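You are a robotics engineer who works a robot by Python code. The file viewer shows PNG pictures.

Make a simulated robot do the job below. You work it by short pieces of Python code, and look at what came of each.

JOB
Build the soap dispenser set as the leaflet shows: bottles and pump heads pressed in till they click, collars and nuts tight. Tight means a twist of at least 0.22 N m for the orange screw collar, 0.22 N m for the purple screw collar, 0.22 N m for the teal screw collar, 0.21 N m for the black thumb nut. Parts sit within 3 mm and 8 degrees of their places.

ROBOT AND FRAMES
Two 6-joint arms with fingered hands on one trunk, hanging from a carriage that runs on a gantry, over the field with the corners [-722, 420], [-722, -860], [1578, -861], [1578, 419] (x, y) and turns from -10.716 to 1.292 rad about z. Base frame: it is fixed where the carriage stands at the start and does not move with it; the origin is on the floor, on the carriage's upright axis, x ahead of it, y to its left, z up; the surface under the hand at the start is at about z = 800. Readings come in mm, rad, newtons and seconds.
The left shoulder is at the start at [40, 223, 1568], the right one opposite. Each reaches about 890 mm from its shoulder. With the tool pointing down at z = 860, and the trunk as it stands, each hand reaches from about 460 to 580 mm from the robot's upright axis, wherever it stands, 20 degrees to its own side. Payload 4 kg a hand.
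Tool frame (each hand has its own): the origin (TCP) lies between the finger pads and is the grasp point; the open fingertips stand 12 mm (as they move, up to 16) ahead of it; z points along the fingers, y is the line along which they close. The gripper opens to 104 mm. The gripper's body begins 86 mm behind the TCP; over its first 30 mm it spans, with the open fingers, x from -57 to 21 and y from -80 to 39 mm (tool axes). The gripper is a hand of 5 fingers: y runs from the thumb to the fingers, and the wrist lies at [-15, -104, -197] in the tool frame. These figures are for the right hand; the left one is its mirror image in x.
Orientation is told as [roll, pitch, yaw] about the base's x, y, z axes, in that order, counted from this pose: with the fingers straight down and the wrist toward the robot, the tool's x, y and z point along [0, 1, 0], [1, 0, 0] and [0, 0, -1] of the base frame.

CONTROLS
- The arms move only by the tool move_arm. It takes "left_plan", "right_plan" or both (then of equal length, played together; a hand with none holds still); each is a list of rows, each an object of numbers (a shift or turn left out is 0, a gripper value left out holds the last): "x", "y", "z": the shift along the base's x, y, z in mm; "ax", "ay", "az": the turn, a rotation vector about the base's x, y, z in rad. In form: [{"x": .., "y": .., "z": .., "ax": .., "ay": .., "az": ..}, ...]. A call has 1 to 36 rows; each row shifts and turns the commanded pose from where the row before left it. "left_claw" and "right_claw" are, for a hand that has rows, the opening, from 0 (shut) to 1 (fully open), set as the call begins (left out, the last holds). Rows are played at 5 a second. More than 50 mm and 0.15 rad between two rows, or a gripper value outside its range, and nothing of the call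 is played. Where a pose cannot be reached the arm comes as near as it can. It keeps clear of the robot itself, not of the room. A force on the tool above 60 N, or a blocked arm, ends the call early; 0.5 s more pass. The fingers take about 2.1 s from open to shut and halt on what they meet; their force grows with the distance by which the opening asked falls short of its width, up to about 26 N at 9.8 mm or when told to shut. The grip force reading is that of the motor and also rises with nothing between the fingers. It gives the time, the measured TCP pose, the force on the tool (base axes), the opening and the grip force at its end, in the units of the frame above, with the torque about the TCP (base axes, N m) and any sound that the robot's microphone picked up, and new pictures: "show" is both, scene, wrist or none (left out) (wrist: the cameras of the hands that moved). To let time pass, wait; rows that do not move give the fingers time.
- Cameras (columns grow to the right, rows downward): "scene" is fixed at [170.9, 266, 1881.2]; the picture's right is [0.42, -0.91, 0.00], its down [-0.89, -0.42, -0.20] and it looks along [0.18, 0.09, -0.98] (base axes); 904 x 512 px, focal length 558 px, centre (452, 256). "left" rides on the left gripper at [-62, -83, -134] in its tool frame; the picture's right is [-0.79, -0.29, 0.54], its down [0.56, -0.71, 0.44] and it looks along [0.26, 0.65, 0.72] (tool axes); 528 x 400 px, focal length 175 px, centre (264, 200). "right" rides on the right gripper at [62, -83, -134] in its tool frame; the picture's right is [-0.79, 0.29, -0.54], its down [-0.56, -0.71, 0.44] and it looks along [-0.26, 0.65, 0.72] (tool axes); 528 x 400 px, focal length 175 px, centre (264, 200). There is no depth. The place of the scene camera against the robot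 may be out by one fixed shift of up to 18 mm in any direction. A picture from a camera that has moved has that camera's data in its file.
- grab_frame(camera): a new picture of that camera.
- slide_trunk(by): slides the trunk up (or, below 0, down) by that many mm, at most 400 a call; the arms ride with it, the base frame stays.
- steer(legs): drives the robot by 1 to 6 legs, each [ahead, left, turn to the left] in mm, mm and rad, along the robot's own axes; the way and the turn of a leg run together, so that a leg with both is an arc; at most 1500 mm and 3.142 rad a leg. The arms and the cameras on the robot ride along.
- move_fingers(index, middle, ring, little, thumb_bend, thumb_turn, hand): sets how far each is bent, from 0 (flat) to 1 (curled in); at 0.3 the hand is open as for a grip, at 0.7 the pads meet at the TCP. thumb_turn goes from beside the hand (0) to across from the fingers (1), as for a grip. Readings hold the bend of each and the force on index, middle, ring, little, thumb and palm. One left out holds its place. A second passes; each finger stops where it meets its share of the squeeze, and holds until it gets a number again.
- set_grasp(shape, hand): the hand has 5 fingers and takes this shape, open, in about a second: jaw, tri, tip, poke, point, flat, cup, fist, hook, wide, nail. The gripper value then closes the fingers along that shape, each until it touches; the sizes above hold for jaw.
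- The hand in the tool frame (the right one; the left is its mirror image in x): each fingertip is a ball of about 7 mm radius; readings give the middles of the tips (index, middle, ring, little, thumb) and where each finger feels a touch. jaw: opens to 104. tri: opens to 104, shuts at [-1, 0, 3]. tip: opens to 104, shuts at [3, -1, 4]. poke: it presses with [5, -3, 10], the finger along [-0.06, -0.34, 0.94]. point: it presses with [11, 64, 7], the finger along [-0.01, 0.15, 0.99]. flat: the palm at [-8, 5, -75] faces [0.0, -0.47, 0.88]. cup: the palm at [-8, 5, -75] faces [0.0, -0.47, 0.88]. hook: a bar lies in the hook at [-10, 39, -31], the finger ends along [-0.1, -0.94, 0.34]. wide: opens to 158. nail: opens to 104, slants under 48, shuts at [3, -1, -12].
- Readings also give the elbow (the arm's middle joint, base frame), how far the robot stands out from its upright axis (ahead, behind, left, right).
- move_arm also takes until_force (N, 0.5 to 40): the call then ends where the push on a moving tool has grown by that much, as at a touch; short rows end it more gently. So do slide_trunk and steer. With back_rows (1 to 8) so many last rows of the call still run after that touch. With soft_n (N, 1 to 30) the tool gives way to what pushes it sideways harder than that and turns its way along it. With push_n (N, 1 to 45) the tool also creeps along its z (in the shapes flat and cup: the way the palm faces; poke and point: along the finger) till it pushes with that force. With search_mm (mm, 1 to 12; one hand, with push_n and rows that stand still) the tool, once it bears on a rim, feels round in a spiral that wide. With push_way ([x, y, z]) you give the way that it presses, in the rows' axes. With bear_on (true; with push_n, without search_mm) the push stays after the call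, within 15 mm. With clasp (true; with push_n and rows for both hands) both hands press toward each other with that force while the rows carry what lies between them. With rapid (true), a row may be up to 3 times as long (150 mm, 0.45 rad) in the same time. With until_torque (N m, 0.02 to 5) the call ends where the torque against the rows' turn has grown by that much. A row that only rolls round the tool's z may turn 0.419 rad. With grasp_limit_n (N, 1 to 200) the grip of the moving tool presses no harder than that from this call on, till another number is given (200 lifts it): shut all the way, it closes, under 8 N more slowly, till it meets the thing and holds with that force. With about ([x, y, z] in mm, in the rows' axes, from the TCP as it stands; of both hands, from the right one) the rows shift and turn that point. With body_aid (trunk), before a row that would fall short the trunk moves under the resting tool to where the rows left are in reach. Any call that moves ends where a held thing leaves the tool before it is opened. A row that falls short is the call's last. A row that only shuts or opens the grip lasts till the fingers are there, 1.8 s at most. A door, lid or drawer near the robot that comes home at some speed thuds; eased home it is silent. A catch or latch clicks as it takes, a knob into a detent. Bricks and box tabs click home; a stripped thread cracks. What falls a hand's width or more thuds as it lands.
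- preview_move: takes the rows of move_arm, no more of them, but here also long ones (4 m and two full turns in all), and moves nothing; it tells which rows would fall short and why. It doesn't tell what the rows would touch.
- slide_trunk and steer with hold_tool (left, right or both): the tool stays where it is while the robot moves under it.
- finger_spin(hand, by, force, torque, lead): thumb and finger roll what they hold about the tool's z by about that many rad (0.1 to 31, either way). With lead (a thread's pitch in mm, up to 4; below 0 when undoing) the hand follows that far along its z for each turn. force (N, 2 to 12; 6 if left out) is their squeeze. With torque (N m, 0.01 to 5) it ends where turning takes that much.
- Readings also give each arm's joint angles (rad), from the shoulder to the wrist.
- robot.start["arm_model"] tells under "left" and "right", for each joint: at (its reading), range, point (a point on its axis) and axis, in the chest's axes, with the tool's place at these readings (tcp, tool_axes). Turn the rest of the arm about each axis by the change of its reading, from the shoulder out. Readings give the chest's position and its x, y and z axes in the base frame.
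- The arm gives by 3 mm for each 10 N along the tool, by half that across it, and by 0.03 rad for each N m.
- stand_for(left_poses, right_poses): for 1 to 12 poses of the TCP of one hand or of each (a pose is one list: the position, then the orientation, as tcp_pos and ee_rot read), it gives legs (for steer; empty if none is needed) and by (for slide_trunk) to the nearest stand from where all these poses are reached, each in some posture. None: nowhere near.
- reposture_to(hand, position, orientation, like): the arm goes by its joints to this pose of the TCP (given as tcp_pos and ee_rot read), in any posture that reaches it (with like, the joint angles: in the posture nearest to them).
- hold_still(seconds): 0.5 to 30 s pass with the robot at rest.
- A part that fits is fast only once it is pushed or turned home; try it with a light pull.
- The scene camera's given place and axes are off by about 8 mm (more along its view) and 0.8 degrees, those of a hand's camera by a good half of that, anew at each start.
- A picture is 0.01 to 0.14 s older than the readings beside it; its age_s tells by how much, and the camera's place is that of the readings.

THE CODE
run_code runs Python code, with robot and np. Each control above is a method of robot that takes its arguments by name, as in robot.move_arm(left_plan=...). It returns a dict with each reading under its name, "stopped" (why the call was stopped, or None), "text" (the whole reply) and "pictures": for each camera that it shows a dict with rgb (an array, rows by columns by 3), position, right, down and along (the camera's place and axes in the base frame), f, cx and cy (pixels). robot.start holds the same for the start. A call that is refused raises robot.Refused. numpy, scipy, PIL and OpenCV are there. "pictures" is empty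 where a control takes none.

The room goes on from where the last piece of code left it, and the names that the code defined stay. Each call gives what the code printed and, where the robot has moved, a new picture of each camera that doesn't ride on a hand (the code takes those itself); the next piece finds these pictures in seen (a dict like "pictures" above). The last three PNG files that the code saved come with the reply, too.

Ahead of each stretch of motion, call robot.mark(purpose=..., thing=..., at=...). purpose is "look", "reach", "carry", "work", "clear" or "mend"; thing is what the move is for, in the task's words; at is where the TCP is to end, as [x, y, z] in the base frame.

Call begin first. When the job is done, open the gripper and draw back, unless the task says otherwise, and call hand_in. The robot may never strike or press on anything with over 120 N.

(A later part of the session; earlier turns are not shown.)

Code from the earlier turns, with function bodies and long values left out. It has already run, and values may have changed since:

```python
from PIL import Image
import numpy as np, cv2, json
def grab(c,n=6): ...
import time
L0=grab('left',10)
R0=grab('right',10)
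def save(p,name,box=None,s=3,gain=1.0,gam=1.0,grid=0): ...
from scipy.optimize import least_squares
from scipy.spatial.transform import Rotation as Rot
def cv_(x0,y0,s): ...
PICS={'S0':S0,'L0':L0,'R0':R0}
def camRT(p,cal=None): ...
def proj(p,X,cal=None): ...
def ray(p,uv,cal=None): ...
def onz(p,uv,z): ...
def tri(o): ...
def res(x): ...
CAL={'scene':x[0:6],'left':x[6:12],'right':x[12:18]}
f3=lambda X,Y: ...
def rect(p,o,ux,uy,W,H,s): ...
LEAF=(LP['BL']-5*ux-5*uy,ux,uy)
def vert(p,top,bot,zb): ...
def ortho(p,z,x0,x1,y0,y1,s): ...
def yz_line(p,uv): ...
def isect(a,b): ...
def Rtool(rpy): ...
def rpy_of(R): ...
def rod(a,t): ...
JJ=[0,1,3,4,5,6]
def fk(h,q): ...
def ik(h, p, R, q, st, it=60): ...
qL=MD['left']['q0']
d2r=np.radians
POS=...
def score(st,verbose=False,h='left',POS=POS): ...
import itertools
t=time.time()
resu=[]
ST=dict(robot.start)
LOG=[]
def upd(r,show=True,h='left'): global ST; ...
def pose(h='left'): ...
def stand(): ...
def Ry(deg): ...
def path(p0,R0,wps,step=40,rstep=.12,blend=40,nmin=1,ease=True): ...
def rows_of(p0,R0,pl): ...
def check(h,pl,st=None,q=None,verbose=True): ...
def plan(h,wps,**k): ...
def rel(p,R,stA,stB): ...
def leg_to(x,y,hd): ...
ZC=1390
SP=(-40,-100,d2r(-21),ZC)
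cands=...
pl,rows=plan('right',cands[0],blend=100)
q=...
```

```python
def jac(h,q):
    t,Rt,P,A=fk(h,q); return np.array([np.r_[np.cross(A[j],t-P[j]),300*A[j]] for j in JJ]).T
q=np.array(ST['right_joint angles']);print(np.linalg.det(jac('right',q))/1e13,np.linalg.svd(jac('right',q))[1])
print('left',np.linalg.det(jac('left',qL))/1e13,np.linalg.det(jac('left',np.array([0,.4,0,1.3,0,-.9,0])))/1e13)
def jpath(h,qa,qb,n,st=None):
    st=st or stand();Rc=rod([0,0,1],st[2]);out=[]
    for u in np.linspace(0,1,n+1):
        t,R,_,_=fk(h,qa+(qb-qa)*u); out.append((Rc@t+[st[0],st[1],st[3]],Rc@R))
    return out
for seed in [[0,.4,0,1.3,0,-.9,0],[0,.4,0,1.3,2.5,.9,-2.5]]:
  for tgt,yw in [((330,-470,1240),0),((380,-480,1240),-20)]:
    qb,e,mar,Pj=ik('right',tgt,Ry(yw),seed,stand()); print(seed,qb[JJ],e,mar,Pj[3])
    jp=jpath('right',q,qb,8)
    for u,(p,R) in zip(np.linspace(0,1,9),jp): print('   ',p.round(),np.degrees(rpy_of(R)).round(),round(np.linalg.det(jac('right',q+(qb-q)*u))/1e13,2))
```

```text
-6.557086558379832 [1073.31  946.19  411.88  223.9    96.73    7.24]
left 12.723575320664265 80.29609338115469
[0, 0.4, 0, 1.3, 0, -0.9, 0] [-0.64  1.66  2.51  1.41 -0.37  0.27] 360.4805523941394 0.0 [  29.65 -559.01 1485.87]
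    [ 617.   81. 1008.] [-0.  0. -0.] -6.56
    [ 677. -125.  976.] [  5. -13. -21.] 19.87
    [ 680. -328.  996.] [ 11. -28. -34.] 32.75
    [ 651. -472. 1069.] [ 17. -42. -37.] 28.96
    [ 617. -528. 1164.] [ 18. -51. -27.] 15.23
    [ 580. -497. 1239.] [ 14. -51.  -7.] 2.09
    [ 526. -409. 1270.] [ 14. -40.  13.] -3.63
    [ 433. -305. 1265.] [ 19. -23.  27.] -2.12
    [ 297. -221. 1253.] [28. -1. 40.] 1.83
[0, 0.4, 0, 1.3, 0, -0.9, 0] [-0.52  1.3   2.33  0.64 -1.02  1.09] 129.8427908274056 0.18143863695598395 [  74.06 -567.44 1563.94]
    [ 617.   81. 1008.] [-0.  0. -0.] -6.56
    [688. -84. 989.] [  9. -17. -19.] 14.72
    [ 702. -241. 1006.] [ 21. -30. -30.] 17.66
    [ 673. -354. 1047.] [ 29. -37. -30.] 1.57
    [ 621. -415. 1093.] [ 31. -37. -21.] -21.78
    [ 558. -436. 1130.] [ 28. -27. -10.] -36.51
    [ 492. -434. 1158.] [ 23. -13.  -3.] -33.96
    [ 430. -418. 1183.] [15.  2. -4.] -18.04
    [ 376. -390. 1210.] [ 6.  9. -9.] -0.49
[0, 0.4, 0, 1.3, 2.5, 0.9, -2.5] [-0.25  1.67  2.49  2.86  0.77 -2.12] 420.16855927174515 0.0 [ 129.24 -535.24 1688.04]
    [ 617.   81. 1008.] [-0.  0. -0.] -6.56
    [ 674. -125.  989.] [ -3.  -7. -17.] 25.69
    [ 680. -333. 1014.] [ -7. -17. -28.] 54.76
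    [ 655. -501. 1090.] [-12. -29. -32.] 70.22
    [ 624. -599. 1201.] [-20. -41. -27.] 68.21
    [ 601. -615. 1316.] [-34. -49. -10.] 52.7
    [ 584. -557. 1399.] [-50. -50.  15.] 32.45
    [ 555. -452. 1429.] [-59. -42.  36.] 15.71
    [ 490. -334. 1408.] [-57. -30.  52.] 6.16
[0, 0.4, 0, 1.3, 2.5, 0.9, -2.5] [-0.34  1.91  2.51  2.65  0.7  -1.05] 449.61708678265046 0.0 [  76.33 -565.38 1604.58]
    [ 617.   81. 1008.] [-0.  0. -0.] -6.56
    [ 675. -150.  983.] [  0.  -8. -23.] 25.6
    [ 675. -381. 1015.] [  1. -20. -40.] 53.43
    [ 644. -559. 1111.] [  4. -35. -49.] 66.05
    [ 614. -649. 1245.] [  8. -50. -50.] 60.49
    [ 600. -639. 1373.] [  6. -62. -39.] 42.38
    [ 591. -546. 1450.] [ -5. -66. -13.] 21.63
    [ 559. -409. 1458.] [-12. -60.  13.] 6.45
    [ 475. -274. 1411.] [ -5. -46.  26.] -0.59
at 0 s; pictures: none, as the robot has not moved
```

```python
HPTS=np.array([[11,58,3],[-10,59,4],[-31,59,0],[-55,55,-18],[0,-60,2],[0,65,-45],[-45,60,-50],[62,-83,-134],[0,30,-100]],float)
def leafdist(X):
    o,ux,uy=LEAF;d=X-o;u=np.clip(d@ux,5,425);v=np.clip(d@uy,5,311)
    return np.linalg.norm(d-u[:,None]*ux-v[:,None]*uy,axis=1).min()
q=np.array(ST['right_joint angles'])
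for seed in [[-.3,.5,0,1.7,0,-.7,0],[-.3,.5,0,1.7,2.6,.7,-2.6]]:
  for tgt,yw in [((288,-422,1081),0),((330,-430,1130),0),((250,-380,1100),0),((300,-350,1140),0),((380,-430,1170),0),((330,-430,1130),20)]:
    qb,e,mar,Pj=ik('right',tgt,Ry(yw),seed,stand())
    jp=jpath('right',q,qb,30)
    print(tgt,yw,qb[JJ],round(e),round(mar,2),Pj[3].round(),'leaf',round(min(leafdist(p+HPTS@R.T) for p,R in jp)),'minz',round(min((p+HPTS@R.T)[:,2].min() for p,R in jp)),'maxx',round(max(p[0] for p,R in jp)))
print(onz(R0,f3(1005,885),0),onz(R0,f3(1150,990),0),onz(R0,f3(1375,1010),0),onz(L0,f3(1215,75),0),onz(L0,f3(1540,95),0))
```

```text
(288, -422, 1081) 0 [-0.86  0.93  2.1   0.1  -0.57  0.84] 0 0.29 [ -97. -500. 1412.] leaf 41 minz 887 maxx 643
(330, -430, 1130) 0 [-0.89  1.23  2.15  0.12 -0.57  1.12] 18 0.27 [   4. -562. 1511.] leaf 39 minz 895 maxx 647
(250, -380, 1100) 0 [-0.99  0.89  2.25 -0.09 -0.63  0.96] 0 0.16 [-127. -491. 1426.] leaf 42 minz 883 maxx 640
(300, -350, 1140) 0 [-0.71  0.7   2.39  0.16 -0.99  0.59] 0 0.12 [-112. -444. 1350.] leaf 34 minz 951 maxx 677
(380, -430, 1170) 0 [-0.7   1.29  2.18  0.36 -0.7   0.99] 7 0.33 [  18. -563. 1506.] leaf 35 minz 927 maxx 668
(330, -430, 1130) 20 [-1.02  1.48  1.99 -0.04 -0.18  1.21] 23 0.13 [   8. -563. 1511.] leaf 47 minz 867 maxx 630
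(288, -422, 1081) 0 [-0.85  1.51  2.09  2.86  0.53 -1.77] 144 0.0 [  42. -567. 1532.] leaf 51 minz 878 maxx 622
(330, -430, 1130) 0 [-0.93  1.91  2.16  2.86  0.64 -1.27] 157 0.0 [ 107. -562. 1592.] leaf 50 minz 884 maxx 623
(250, -380, 1100) 0 [-1.01  1.63  2.3   2.86  0.74 -1.42] 52 0.0 [  70. -568. 1553.] leaf 54 minz 877 maxx 621
(300, -350, 1140) 0 [-0.69  1.54  2.4   2.86  0.86 -1.81] 210 0.0 [  55. -568. 1542.] leaf 50 minz 924 maxx 636
(380, -430, 1170) 0 [-0.8   2.04  2.11  2.86  0.49 -1.31] 167 0.0 [ 170. -532. 1654.] leaf 46 minz 899 maxx 630
(330, -430, 1130) 20 [-0.92  2.22  1.74  2.86 -0.1  -2.89] 617 0.0 [ 222. -499. 1671.] leaf 47 minz 873 maxx 622
[ 1117.88 -1200.2      0.  ] [ 1071.65 -1875.95     0.  ] [ 1564.27 -3681.88     0.  ] [ 2117.3  -1225.37    -0.  ] [ 1250.95 -1223.08     0.  ]
at 0 s; pictures: none, as the robot has not moved
```

```python
out=[]
for q0,q1,q3,w in itertools.product([-.7,-.5,-.3,-.1],[.2,.4,.6],[1.7,2.0,2.2],[(2.42,.59,-2.43),(2.6,.9,-2.4),(2.42,1.1,-2.43)]):
    qb=np.array([q0,q1,0,q3,*w]); jp=jpath('right',q,qb,20)
    H=[p+HPTS@R.T for p,R in jp]
    a=jp[0][0];b=jp[-1][0];u=(b-a)/np.linalg.norm(b-a)
    dev=max(np.linalg.norm((p-a)-((p-a)@u)*u) for p,R in jp)
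    out.append((round(min(leafdist(h_) for h_ in H)),round(min(h_[:,2].min() for h_ in H)),round(dev),qb[JJ],b.round(),np.degrees(rpy_of(jp[-1][1])).round(),round(H[-1][:,2].min())))
out=[o for o in out if o[1]>965 and o[4][1]<-330 and o[4][0]<480]
out.sort(key=lambda o:-o[0])
for o in out[:14]: print(o)
print(leafdist(jp[0][0]+HPTS@jp[0][1].T))
```

```text
(56, 967, 130, array([-0.3 ,  0.2 ,  2.2 ,  2.42,  1.1 , -2.43]), array([ 424., -348., 1142.]), array([-15., -30., -30.]), 1110)
80.9789712770875
at 0 s; pictures: none, as the robot has not moved
```

```python
qb=np.array([-.3,.42,0,2.2,2.42,1.1,-2.43]); jp=jpath('right',q,qb,20)
H=[p+HPTS@R.T for p,R in jp]; print(min(leafdist(h_) for h_ in H),min(h_[:,2].min() for h_ in H),jp[-1][0],np.degrees(rpy_of(jp[-1][1])))
pR,RR=jp[-1]
robot.mark(purpose='clear',thing='right hand out of the work area',at=pR.tolist())
r=upd(robot.reposture_to(hand='right',position=pR.tolist(),orientation=rpy_of(RR).tolist(),like=qb.tolist()),h='right')
print(ST['right_joint angles'],ST['right_elbow'])
STE=(80,40,d2r(5),ZC)
p1,R1=rel((725,440,1000),Ry(44),STE,stand())
pl,rows=plan('left',[((450,420,1120),Ry(15)),(p1,R1)],blend=150);check('left',pl);print(p1)
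print(robot.preview_move(left_plan=rows)['text'])
```

```text
51.698741855823044 960.1691150590406 [ 433.78 -409.03 1174.32] [-27.81 -34.94 -19.54]
t3.4 stop=None p=[ 432.9 -409.2 1173.6] rpy=[-28.  -34.7 -19.7] F=[0.7, -0.2, 0.5] M=[0.0, 0.01, -0.02] w=103.8 gf=0.0 ff=[0.1, 0.0, 0.1, 0.0, 0.0, 0.0]
[-0.302, 0.426, 0.0, 2.204, 2.423, 1.114, -2.429] [-23.7, -364.3, 1261.1]
left n=12 err=0.0 margin=0.36 maxjump=0.19 q=[ 0.69  0.02  1.07 -0.39 -1.25  0.7 ] elbow=[ 283.  227. 1323.] elbow max y=494 min z=1246
[ 678.03  339.53 1178.6 ]
every row is in reach
left fingertips at the last pose, as now bent (base frame): [[731.0, 367.0, 1176.0], [719.0, 384.0, 1175.0], [706.0, 400.0, 1179.0], [687.0, 416.0, 1197.0], [633.0, 302.0, 1177.0]]
at 3 s; pictures: scene
```

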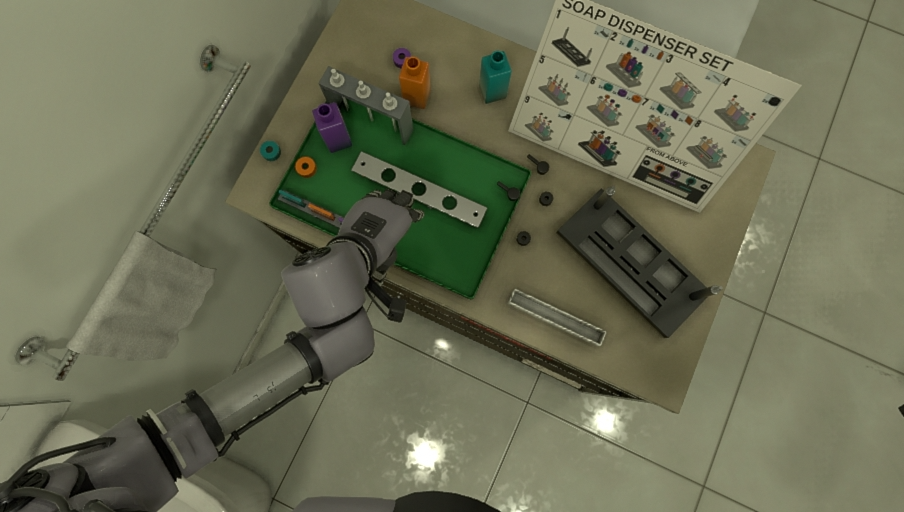

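```python
def snap(name,c='left',n=3):
    p=grab(c,n);p['cam']=c
    if c!='scene':
        p['tcp'],p['Rt']=pose(c);p['tips']=np.array(ST[c+'_fingertips'])
    PICS[name]=p;return p
snap('S1','scene',6)
robot.mark(purpose='reach',thing='teal bottle',at=[725,440,895])
upd(robot.set_grasp(shape='tri',hand='left'));print(ST['left_fingertips'],ST['left_bend'])
pl,rows=plan('left',[((450,420,1120),Ry(15)),(p1,R1)],blend=150)
upd(robot.move_arm(left_plan=rows,left_claw=0.72));print(ST['left_fingertips'],ST['left_bend'])
snap('L1');snap('S2','scene',6)
upd(robot.steer(legs=[leg_to(*STE[:3])]));print(stand())
snap('L2')
save(PICS['L1'],'a.png',None,2.5,1.2);save(PICS['L2'],'b.png',None,2.5,1.2)
```

```text
t4.3 stop=None p=[ 288.2  422.5 1080.8] rpy=[-0.1  0.1  0.1] F=[0.3, 0.4, 0.4] M=[-0.02, 0.03, 0.02] w=103.6 gf=0.0 ff=[0.0, 0.0, 0.0, 0.0, 0.0, 0.1]
[[-11.4, 58.3, 3.0], [9.9, 59.4, 3.8], [26.0, -6.8, -50.1], [42.0, -9.7, -56.8], [-0.3, -58.8, 2.3]] [0.3, 0.3, 0.92, 0.93, 0.3, 0.98]
t7.2 stop=None p=[ 676.5  337.7 1178.3] rpy=[ 0.1  0.3 38.7] F=[0.7, -0.3, 0.3] M=[-0.04, 0.03, 0.0] w=75.5 gf=0.1 ff=[0.0, 0.0, 0.0, 0.0, 0.0, 0.1]
   left joints allow a turn about the tool's z of: [1.571, -0.873]
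[[-9.9, 43.8, 3.3], [10.0, 44.6, 4.1], [26.3, -6.5, -55.9], [42.0, -8.8, -61.9], [0.1, -45.9, 3.0]] [0.41, 0.41, 0.95, 0.96, 0.41, 0.99]
t8.6 stop=None p=[ 721.5  437.9 1178.8] rpy=[-0.1  0.2 43.8] F=[0.0, 0.5, -0.5] M=[0.0, -0.01, -0.01] w=75.5 gf=0.0 ff=[0.0, 0.1, 0.0, 0.0, 0.0, 0.1]
(75.5, 44.2, 0.089, 1568.3)
at 9 s; pictures: scene, a.png, b.png
```

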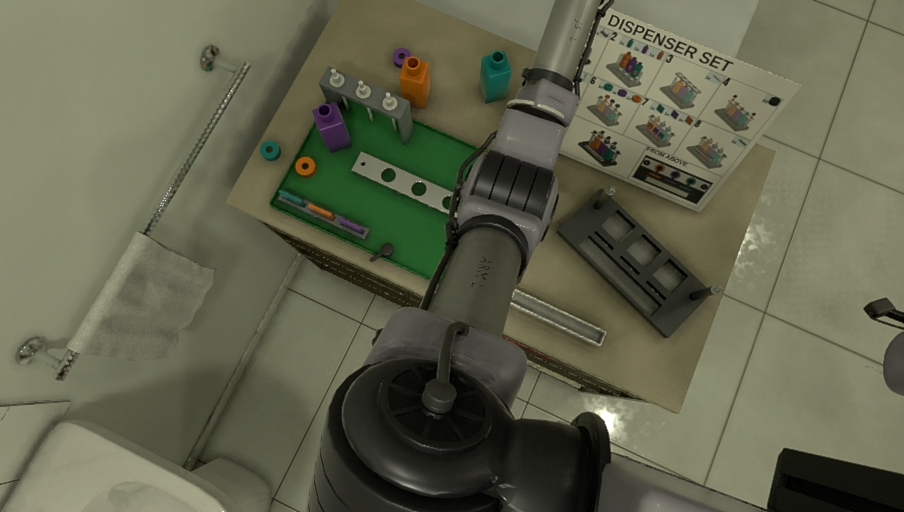

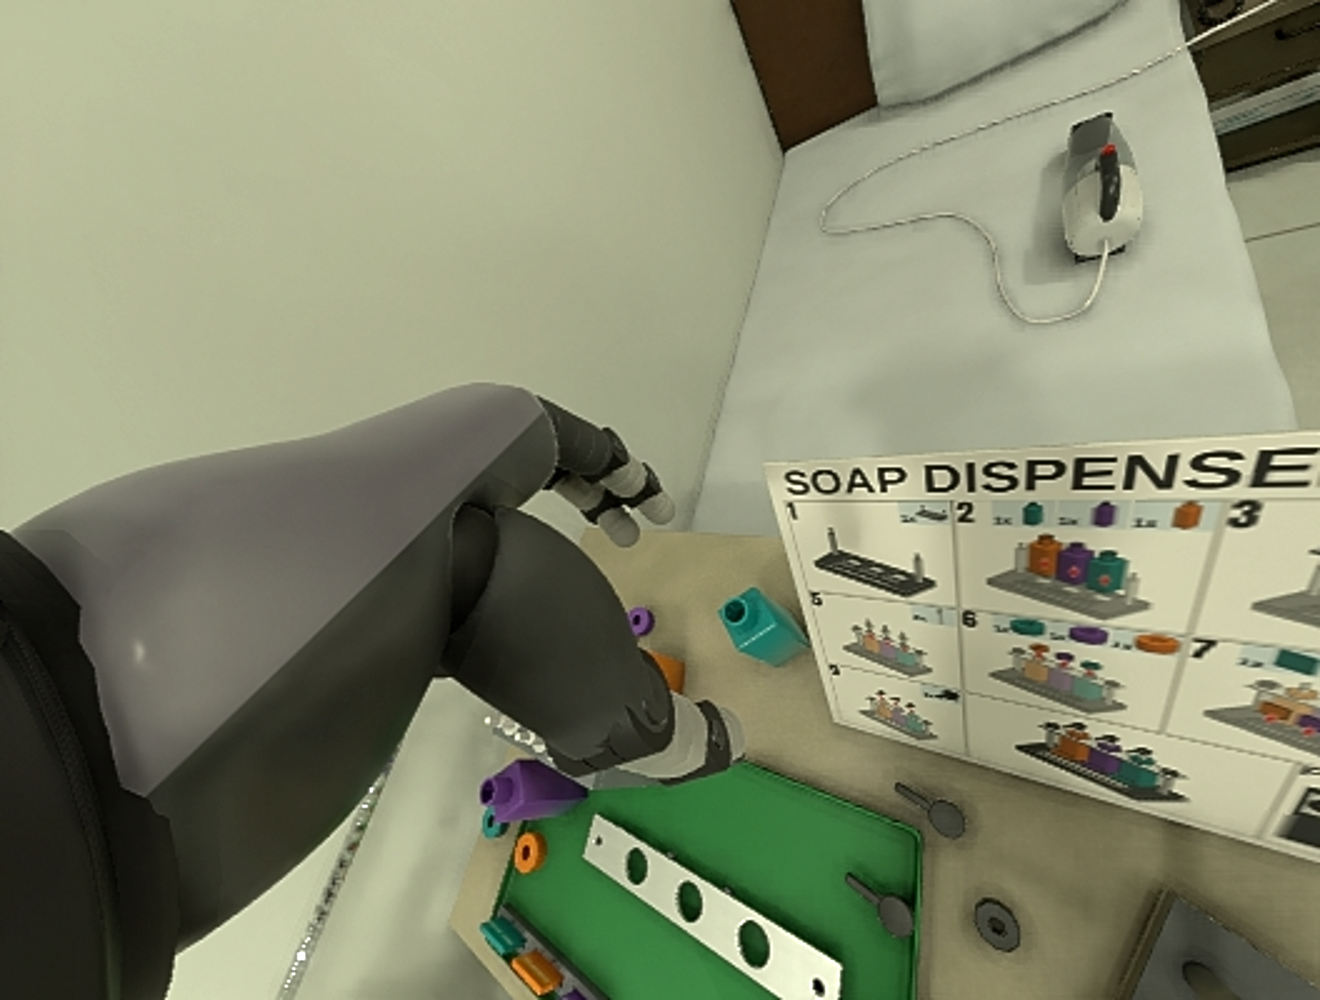

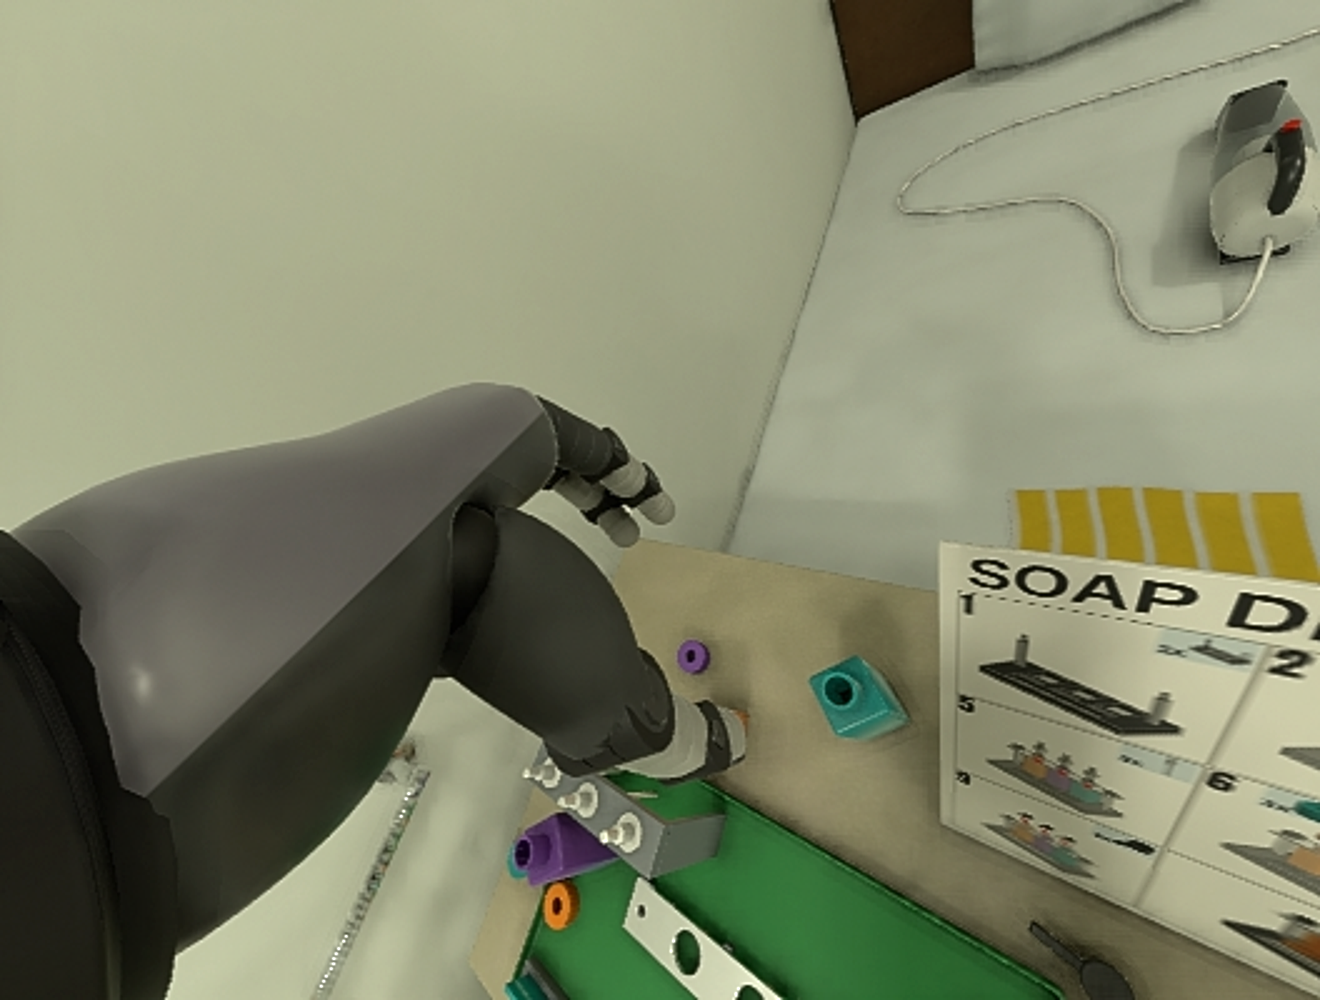

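```python
snap('S3','scene',6)
upd(robot.slide_trunk(by=-178));print(stand(),ST['right_tcp_pos'])
snap('L3')
save(PICS['L3'],'a.png',None,3,1.2,1,40)
```

```text
t11.3 stop=None p=[ 723.2  438.  1000.9] rpy=[-0.1  0.2 43.8] F=[1.3, -0.2, -0.1] M=[0.01, -0.02, -0.02] w=75.5 gf=0.0 ff=[0.1, 0.1, 0.0, 0.0, 0.0, 0.0]
(75.9, 44.4, 0.089, 1390.3) [547.2, -327.8, 996.7]
at 11 s; pictures: scene, a.png
```

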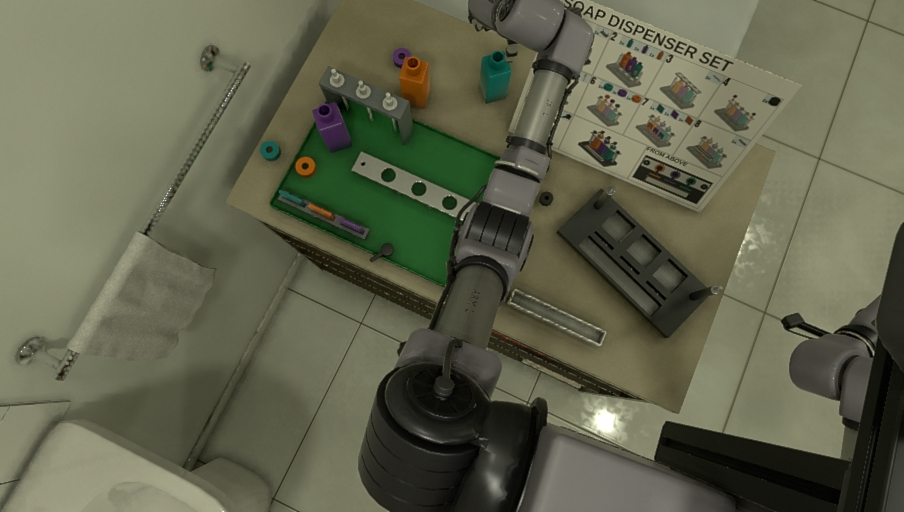

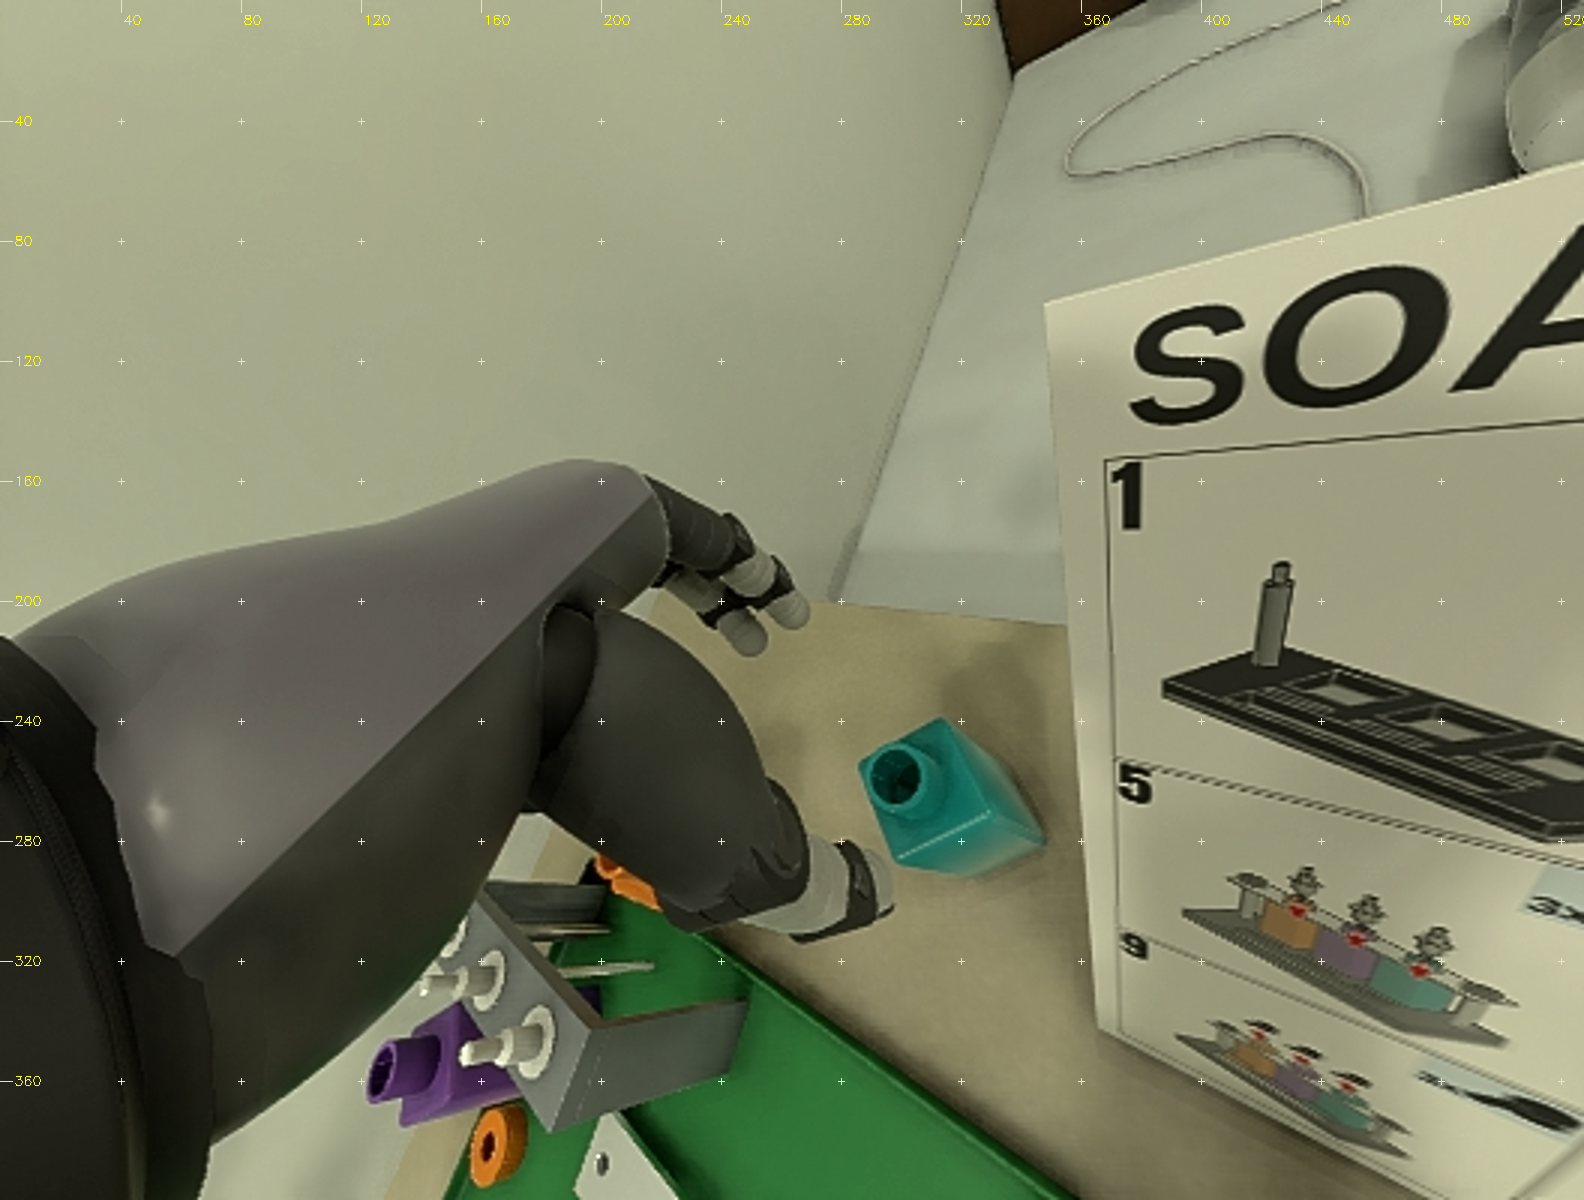

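```python
from scipy.ndimage import map_coordinates, gaussian_filter
def seg(a,b,n=8,m=.12):
    a=np.array(a,float);b=np.array(b,float);u=np.linspace(m,1-m,n)[:,None];return a+u*(b-a),np.tile((b-a)/np.linalg.norm(b-a),(n,1))
def circ(c,r,n=20,a0=0,a1=2*np.pi,R=None):
    a=np.linspace(a0,a1,n,endpoint=False);P_=np.c_[r*np.cos(a),r*np.sin(a),0*a];T=np.c_[-np.sin(a),np.cos(a),0*a]
    if R is not None: P_=P_@R.T;T=T@R.T
    return P_+np.array(c,float),T
def cat(L): return np.vstack([l[0] for l in L]),np.vstack([l[1] for l in L])
def rectc(cx,cy,hx,hy,z,n=8,sides=(0,1,2,3)):
    c=[(cx+hx,cy+hy,z),(cx+hx,cy-hy,z),(cx-hx,cy-hy,z),(cx-hx,cy+hy,z)]  # sides: 0 back,1 right,2 front,3 left
    return cat([seg(c[i],c[(i+1)%4],n) for i in sides])
def xf(C,x,y,yaw,z=0):
    R=rod([0,0,1],d2r(yaw));return C[0]@R.T+[x,y,z],C[1]@R.T
def edges(p,C,rad=2.0,thr=6,cal=None):
    X,T=C;u=proj(p,X,cal);t=proj(p,X+.05*T,cal)-u;t/=np.linalg.norm(t,axis=1)[:,None]+1e-12;n=np.c_[-t[:,1],t[:,0]]
    if 'sm' not in p: p['sm']=[gaussian_filter(p['f32'][...,c],.5) for c in range(3)]
    s=np.arange(-rad-.5,rad+.51,.125)
    prof=0
    for off in(-.7,0,.7):
        Q=u[:,None,:]+s[None,:,None]*n[:,None,:]+off*t[:,None,:]
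        prof=prof+np.stack([map_coordinates(ch,[Q[...,1],Q[...,0]],order=1,mode='nearest') for ch in p['sm']],-1)/3
    g=np.linalg.norm(prof[:,8:]-prof[:,:-8],axis=-1)/np.sqrt(3);ss=s[4:-4]
    from scipy.ndimage import gaussian_filter1d
    g=gaussian_filter1d(g,2.5,axis=1,mode='nearest')
    k=np.argmax(g*np.exp(-.5*(ss/(rad*1.3))**2),1)
    for i in range(len(k)):
        while 0<k[i]<len(ss)-1 and g[i,k[i]+1]>g[i,k[i]]: k[i]+=1
        while 0<k[i]<len(ss)-1 and g[i,k[i]-1]>g[i,k[i]]: k[i]-=1
    gm=g[np.arange(len(k)),k];H,W=p['rgb'].shape[:2]
    R,tc=camRT(p,cal)
    ok=(gm>thr)&(k>0)&(k<len(ss)-1)&(u[:,0]>3)&(u[:,0]<W-4)&(u[:,1]>3)&(u[:,1]<H-4)&((X-tc)@R[:,2]>20)
    if p.get('mask') is not None:
        ok&=p['mask'][np.clip(u[:,1].round().astype(int),0,H-1),np.clip(u[:,0].round().astype(int),0,W-1)]==0
    return u+ss[k][:,None]*n,n,ok
HANDPOLY=np.array([(0,208),(40,190),(130,170),(190,150),(215,155),(250,172),(272,200),(268,212),(252,222),(240,225),(256,258),(270,278),(298,282),(300,306),(266,316),(222,313),(176,274),(140,330),(72,385),(70,400),(0,400)])
def handmask(p,poly=HANDPOLY):
    m=np.zeros((400,528),np.uint8);cv2.fillPoly(m,[np.array(poly,np.int32)],1);p['mask']=m
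for k in['L1','L2','L3']: handmask(PICS[k])
handmask(L0,[(0,208),(190,150),(215,155),(268,195),(255,240),(270,275),(308,310),(305,330),(220,305),(176,274),(72,385),(0,400)])
V={}  # named model values
V.update(bx=528.6,by=27.2,bw=-21.,bz=822.5,pk=24.6,pitch=68.6,sx=-35.5,sh=3.5,sl=23.5,tx=-66,th=15,tl=96.3,ox=-32,oh=63,ol=146)
def m_base(V):
    z=V['bz'];L=[rectc(0,i*V['pitch'],V['pk'],V['pk'],z,6) for i in(-1,0,1)]+[rectc(V['sx'],i*V['pitch'],V['sh'],V['sl'],z,4,(0,2)) for i in(-1,0,1)]+[rectc(V['tx'],0,V['th'],V['tl'],z,10)]
    return xf(cat(L),V['bx'],V['by'],V['bw'])
V.update(px=456,py=483.5,pw=0,pz=817,pH=22.3,pL=142,pr=14.7,ps=126.5,prs=4.6)
def m_plate(V):
    z=V['pz'];L=[circ((0,i*V['pitch'],z),V['pr']) for i in(-1,0,1)]+[circ((0,i*V['ps'],z),V['prs'],10) for i in(-1,1)]+[rectc(0,0,V['pH'],V['pL'],z,10)]
    return xf(cat(L),V['px'],V['py'],V['pw'])
V.update(Tx=724.7,Ty=440,Tw=44,Tz=933,Ox=644,Oy=580,Ow=10.5,Oz=933,Px=486,Py=685,Pw=45,Pz=936,bh=22.3,nh=22,nr=9.5)
def m_bot(k,sides=(0,1,2,3)):
    return lambda V: xf(cat([circ((0,0,0),V['nr'],24)]+([rectc(0,0,V['bh'],V['bh'],-V['nh'],5,sides)] if sides else [])),V[k+'x'],V[k+'y'],V[k+'w'],V[k+'z'])
V.update(cPx=707,cPy=646,cPz=817,cTx=402,cTy=798,cTz=817,cOx=401,cOy=713,cOz=820,cr=7,cR=19.5,n1x=550.5,n1y=242,n1z=813,n2x=454.6,n2y=250.7,n2z=813,ur=4,uR=13.5)
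def far(p,c,r,n=10,span=1.2):
    R,t=camRT(p);a=np.arctan2(c[1]-t[1],c[0]-t[0]);return (a-span,a+span)
def m_ring(k,r,R,pn):
    a=far(PICS[pn],(V[k+'x'],V[k+'y']),0)
    return lambda V: cat([circ((V[k+'x'],V[k+'y'],V[k+'z']),V[r],14),circ((V[k+'x'],V[k+'y'],V[k+'z']),V[R],10,*a)])
def draw(pn,models,name,box=None,s=5,gain=1.2,gam=.9,det=False):
    p=PICS[pn];a=p['rgb']
    if box is None:
        U=np.vstack([proj(p,m(V)[0]) for m in models]);box=(max(0,U[:,0].min()-15),max(0,U[:,1].min()-15),min(a.shape[1],U[:,0].max()+15),min(a.shape[0],U[:,1].max()+15))
    box=[int(b) for b in box];save(p,name,box,s,gain,gam,20);b=np.array(Image.open(name))
    for m in models:
        C=m(V)
        for u in proj(p,C[0]): cv2.circle(b,(int((u[0]-box[0]+.5)*s),int((u[1]-box[1]+.5)*s)),2,(255,0,0),-1)
        if det:
            e,n,ok=edges(p,C)
            for u in e[ok]: cv2.circle(b,(int((u[0]-box[0]+.5)*s),int((u[1]-box[1]+.5)*s)),1,(0,255,255),-1)
    Image.fromarray(b).save(name)
def fit(terms,free,cams=(),rads=(2.5,1.5,1.2),prior={},pts=None,thr=6,quiet=False,fs=.35):
    global CAL
    V0=dict(V)
    for rad in rads:
        E=[edges(PICS[pn],m(V),rad,thr) for pn,m in terms]
        def unpack(x):
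            W=dict(V);W.update(zip(free,x));cal=dict(CAL)
            for i,c in enumerate(cams): cal[c]=x[len(free)+6*i:len(free)+6*i+6]
            return W,cal
        def res(x,split=False):
            W,cal=unpack(x);r=[]
            for (pn,m),(e,n,ok) in zip(terms,E): r.append(((proj(PICS[pn],m(W)[0],cal)-e)*n).sum(1)[ok])
            if split: return r
            r=np.concatenate(r)/fs if r else np.zeros(0); r=np.sign(r)*np.sqrt(np.log1p(r*r))*.7
            ex=[(W[k]-(v[0] if isinstance(v,tuple) else V0[k]))/(v[1] if isinstance(v,tuple) else v) for k,v in prior.items()]
            for c in cams: ex+=list(cal[c]/([10,10,13,.009,.009,.009] if c=='scene' else [3,3,3,.006,.006,.006]))
            if pts: ex+=list(pts(W,cal))
            return np.r_[r,ex]
        x0=np.r_[[V[k] for k in free],np.ravel([CAL[c] for c in cams])]
        so=least_squares(res,x0,x_scale='jac',max_nfev=25)
        W,CAL=unpack(so.x);V.update(W)
    sd=np.sqrt(np.diag(np.linalg.pinv(so.jac.T@so.jac)))
    if not quiet:
        print(', '.join(f'{k}={V[k]:.2f}({s:.2f})' for k,s in zip(free,sd)))
        for i,c in enumerate(cams): print(c,CAL[c][:3],np.degrees(CAL[c][3:]),'sd',sd[len(free)+6*i:][:3],np.degrees(sd[len(free)+6*i+3:][:3]))
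        print([(pn,len(r),round(float(np.median(np.abs(r))),2)) for (pn,m),r in zip(terms,res(so.x,True)) if len(r)])
PICS['S1']['mask']=None
def tipm(pn): 
    p=PICS[pn];R,t=camRT(p)
    L=[]
    for tp in p['tips'][[0,1,4]]:
        c=p['tcp']+p['Rt']@tp;z=(c-t)/np.linalg.norm(c-t);x=np.cross(z,[0,0,1]);x/=np.linalg.norm(x);L.append(circ(c,7,16,R=np.array([x,np.cross(z,x),z]).T))
    return lambda V:cat(L)
draw('L3',[m_bot('T'),m_bot('P'),m_plate,m_ring('cO','cr','cR','L3'),tipm('L3')],'a.png',(110,170,370,400),6)
draw('L1',[m_bot('T'),m_bot('P'),m_plate,m_ring('cO','cr','cR','L1'),m_ring('cP','cr','cR','L1'),m_ring('n1','ur','uR','L1')],'b.png',(180,220,420,400),6)
draw('S1',[m_base],'c.png',None,7)
```

```text
at 11 s; pictures: a.png, b.png, c.png
```

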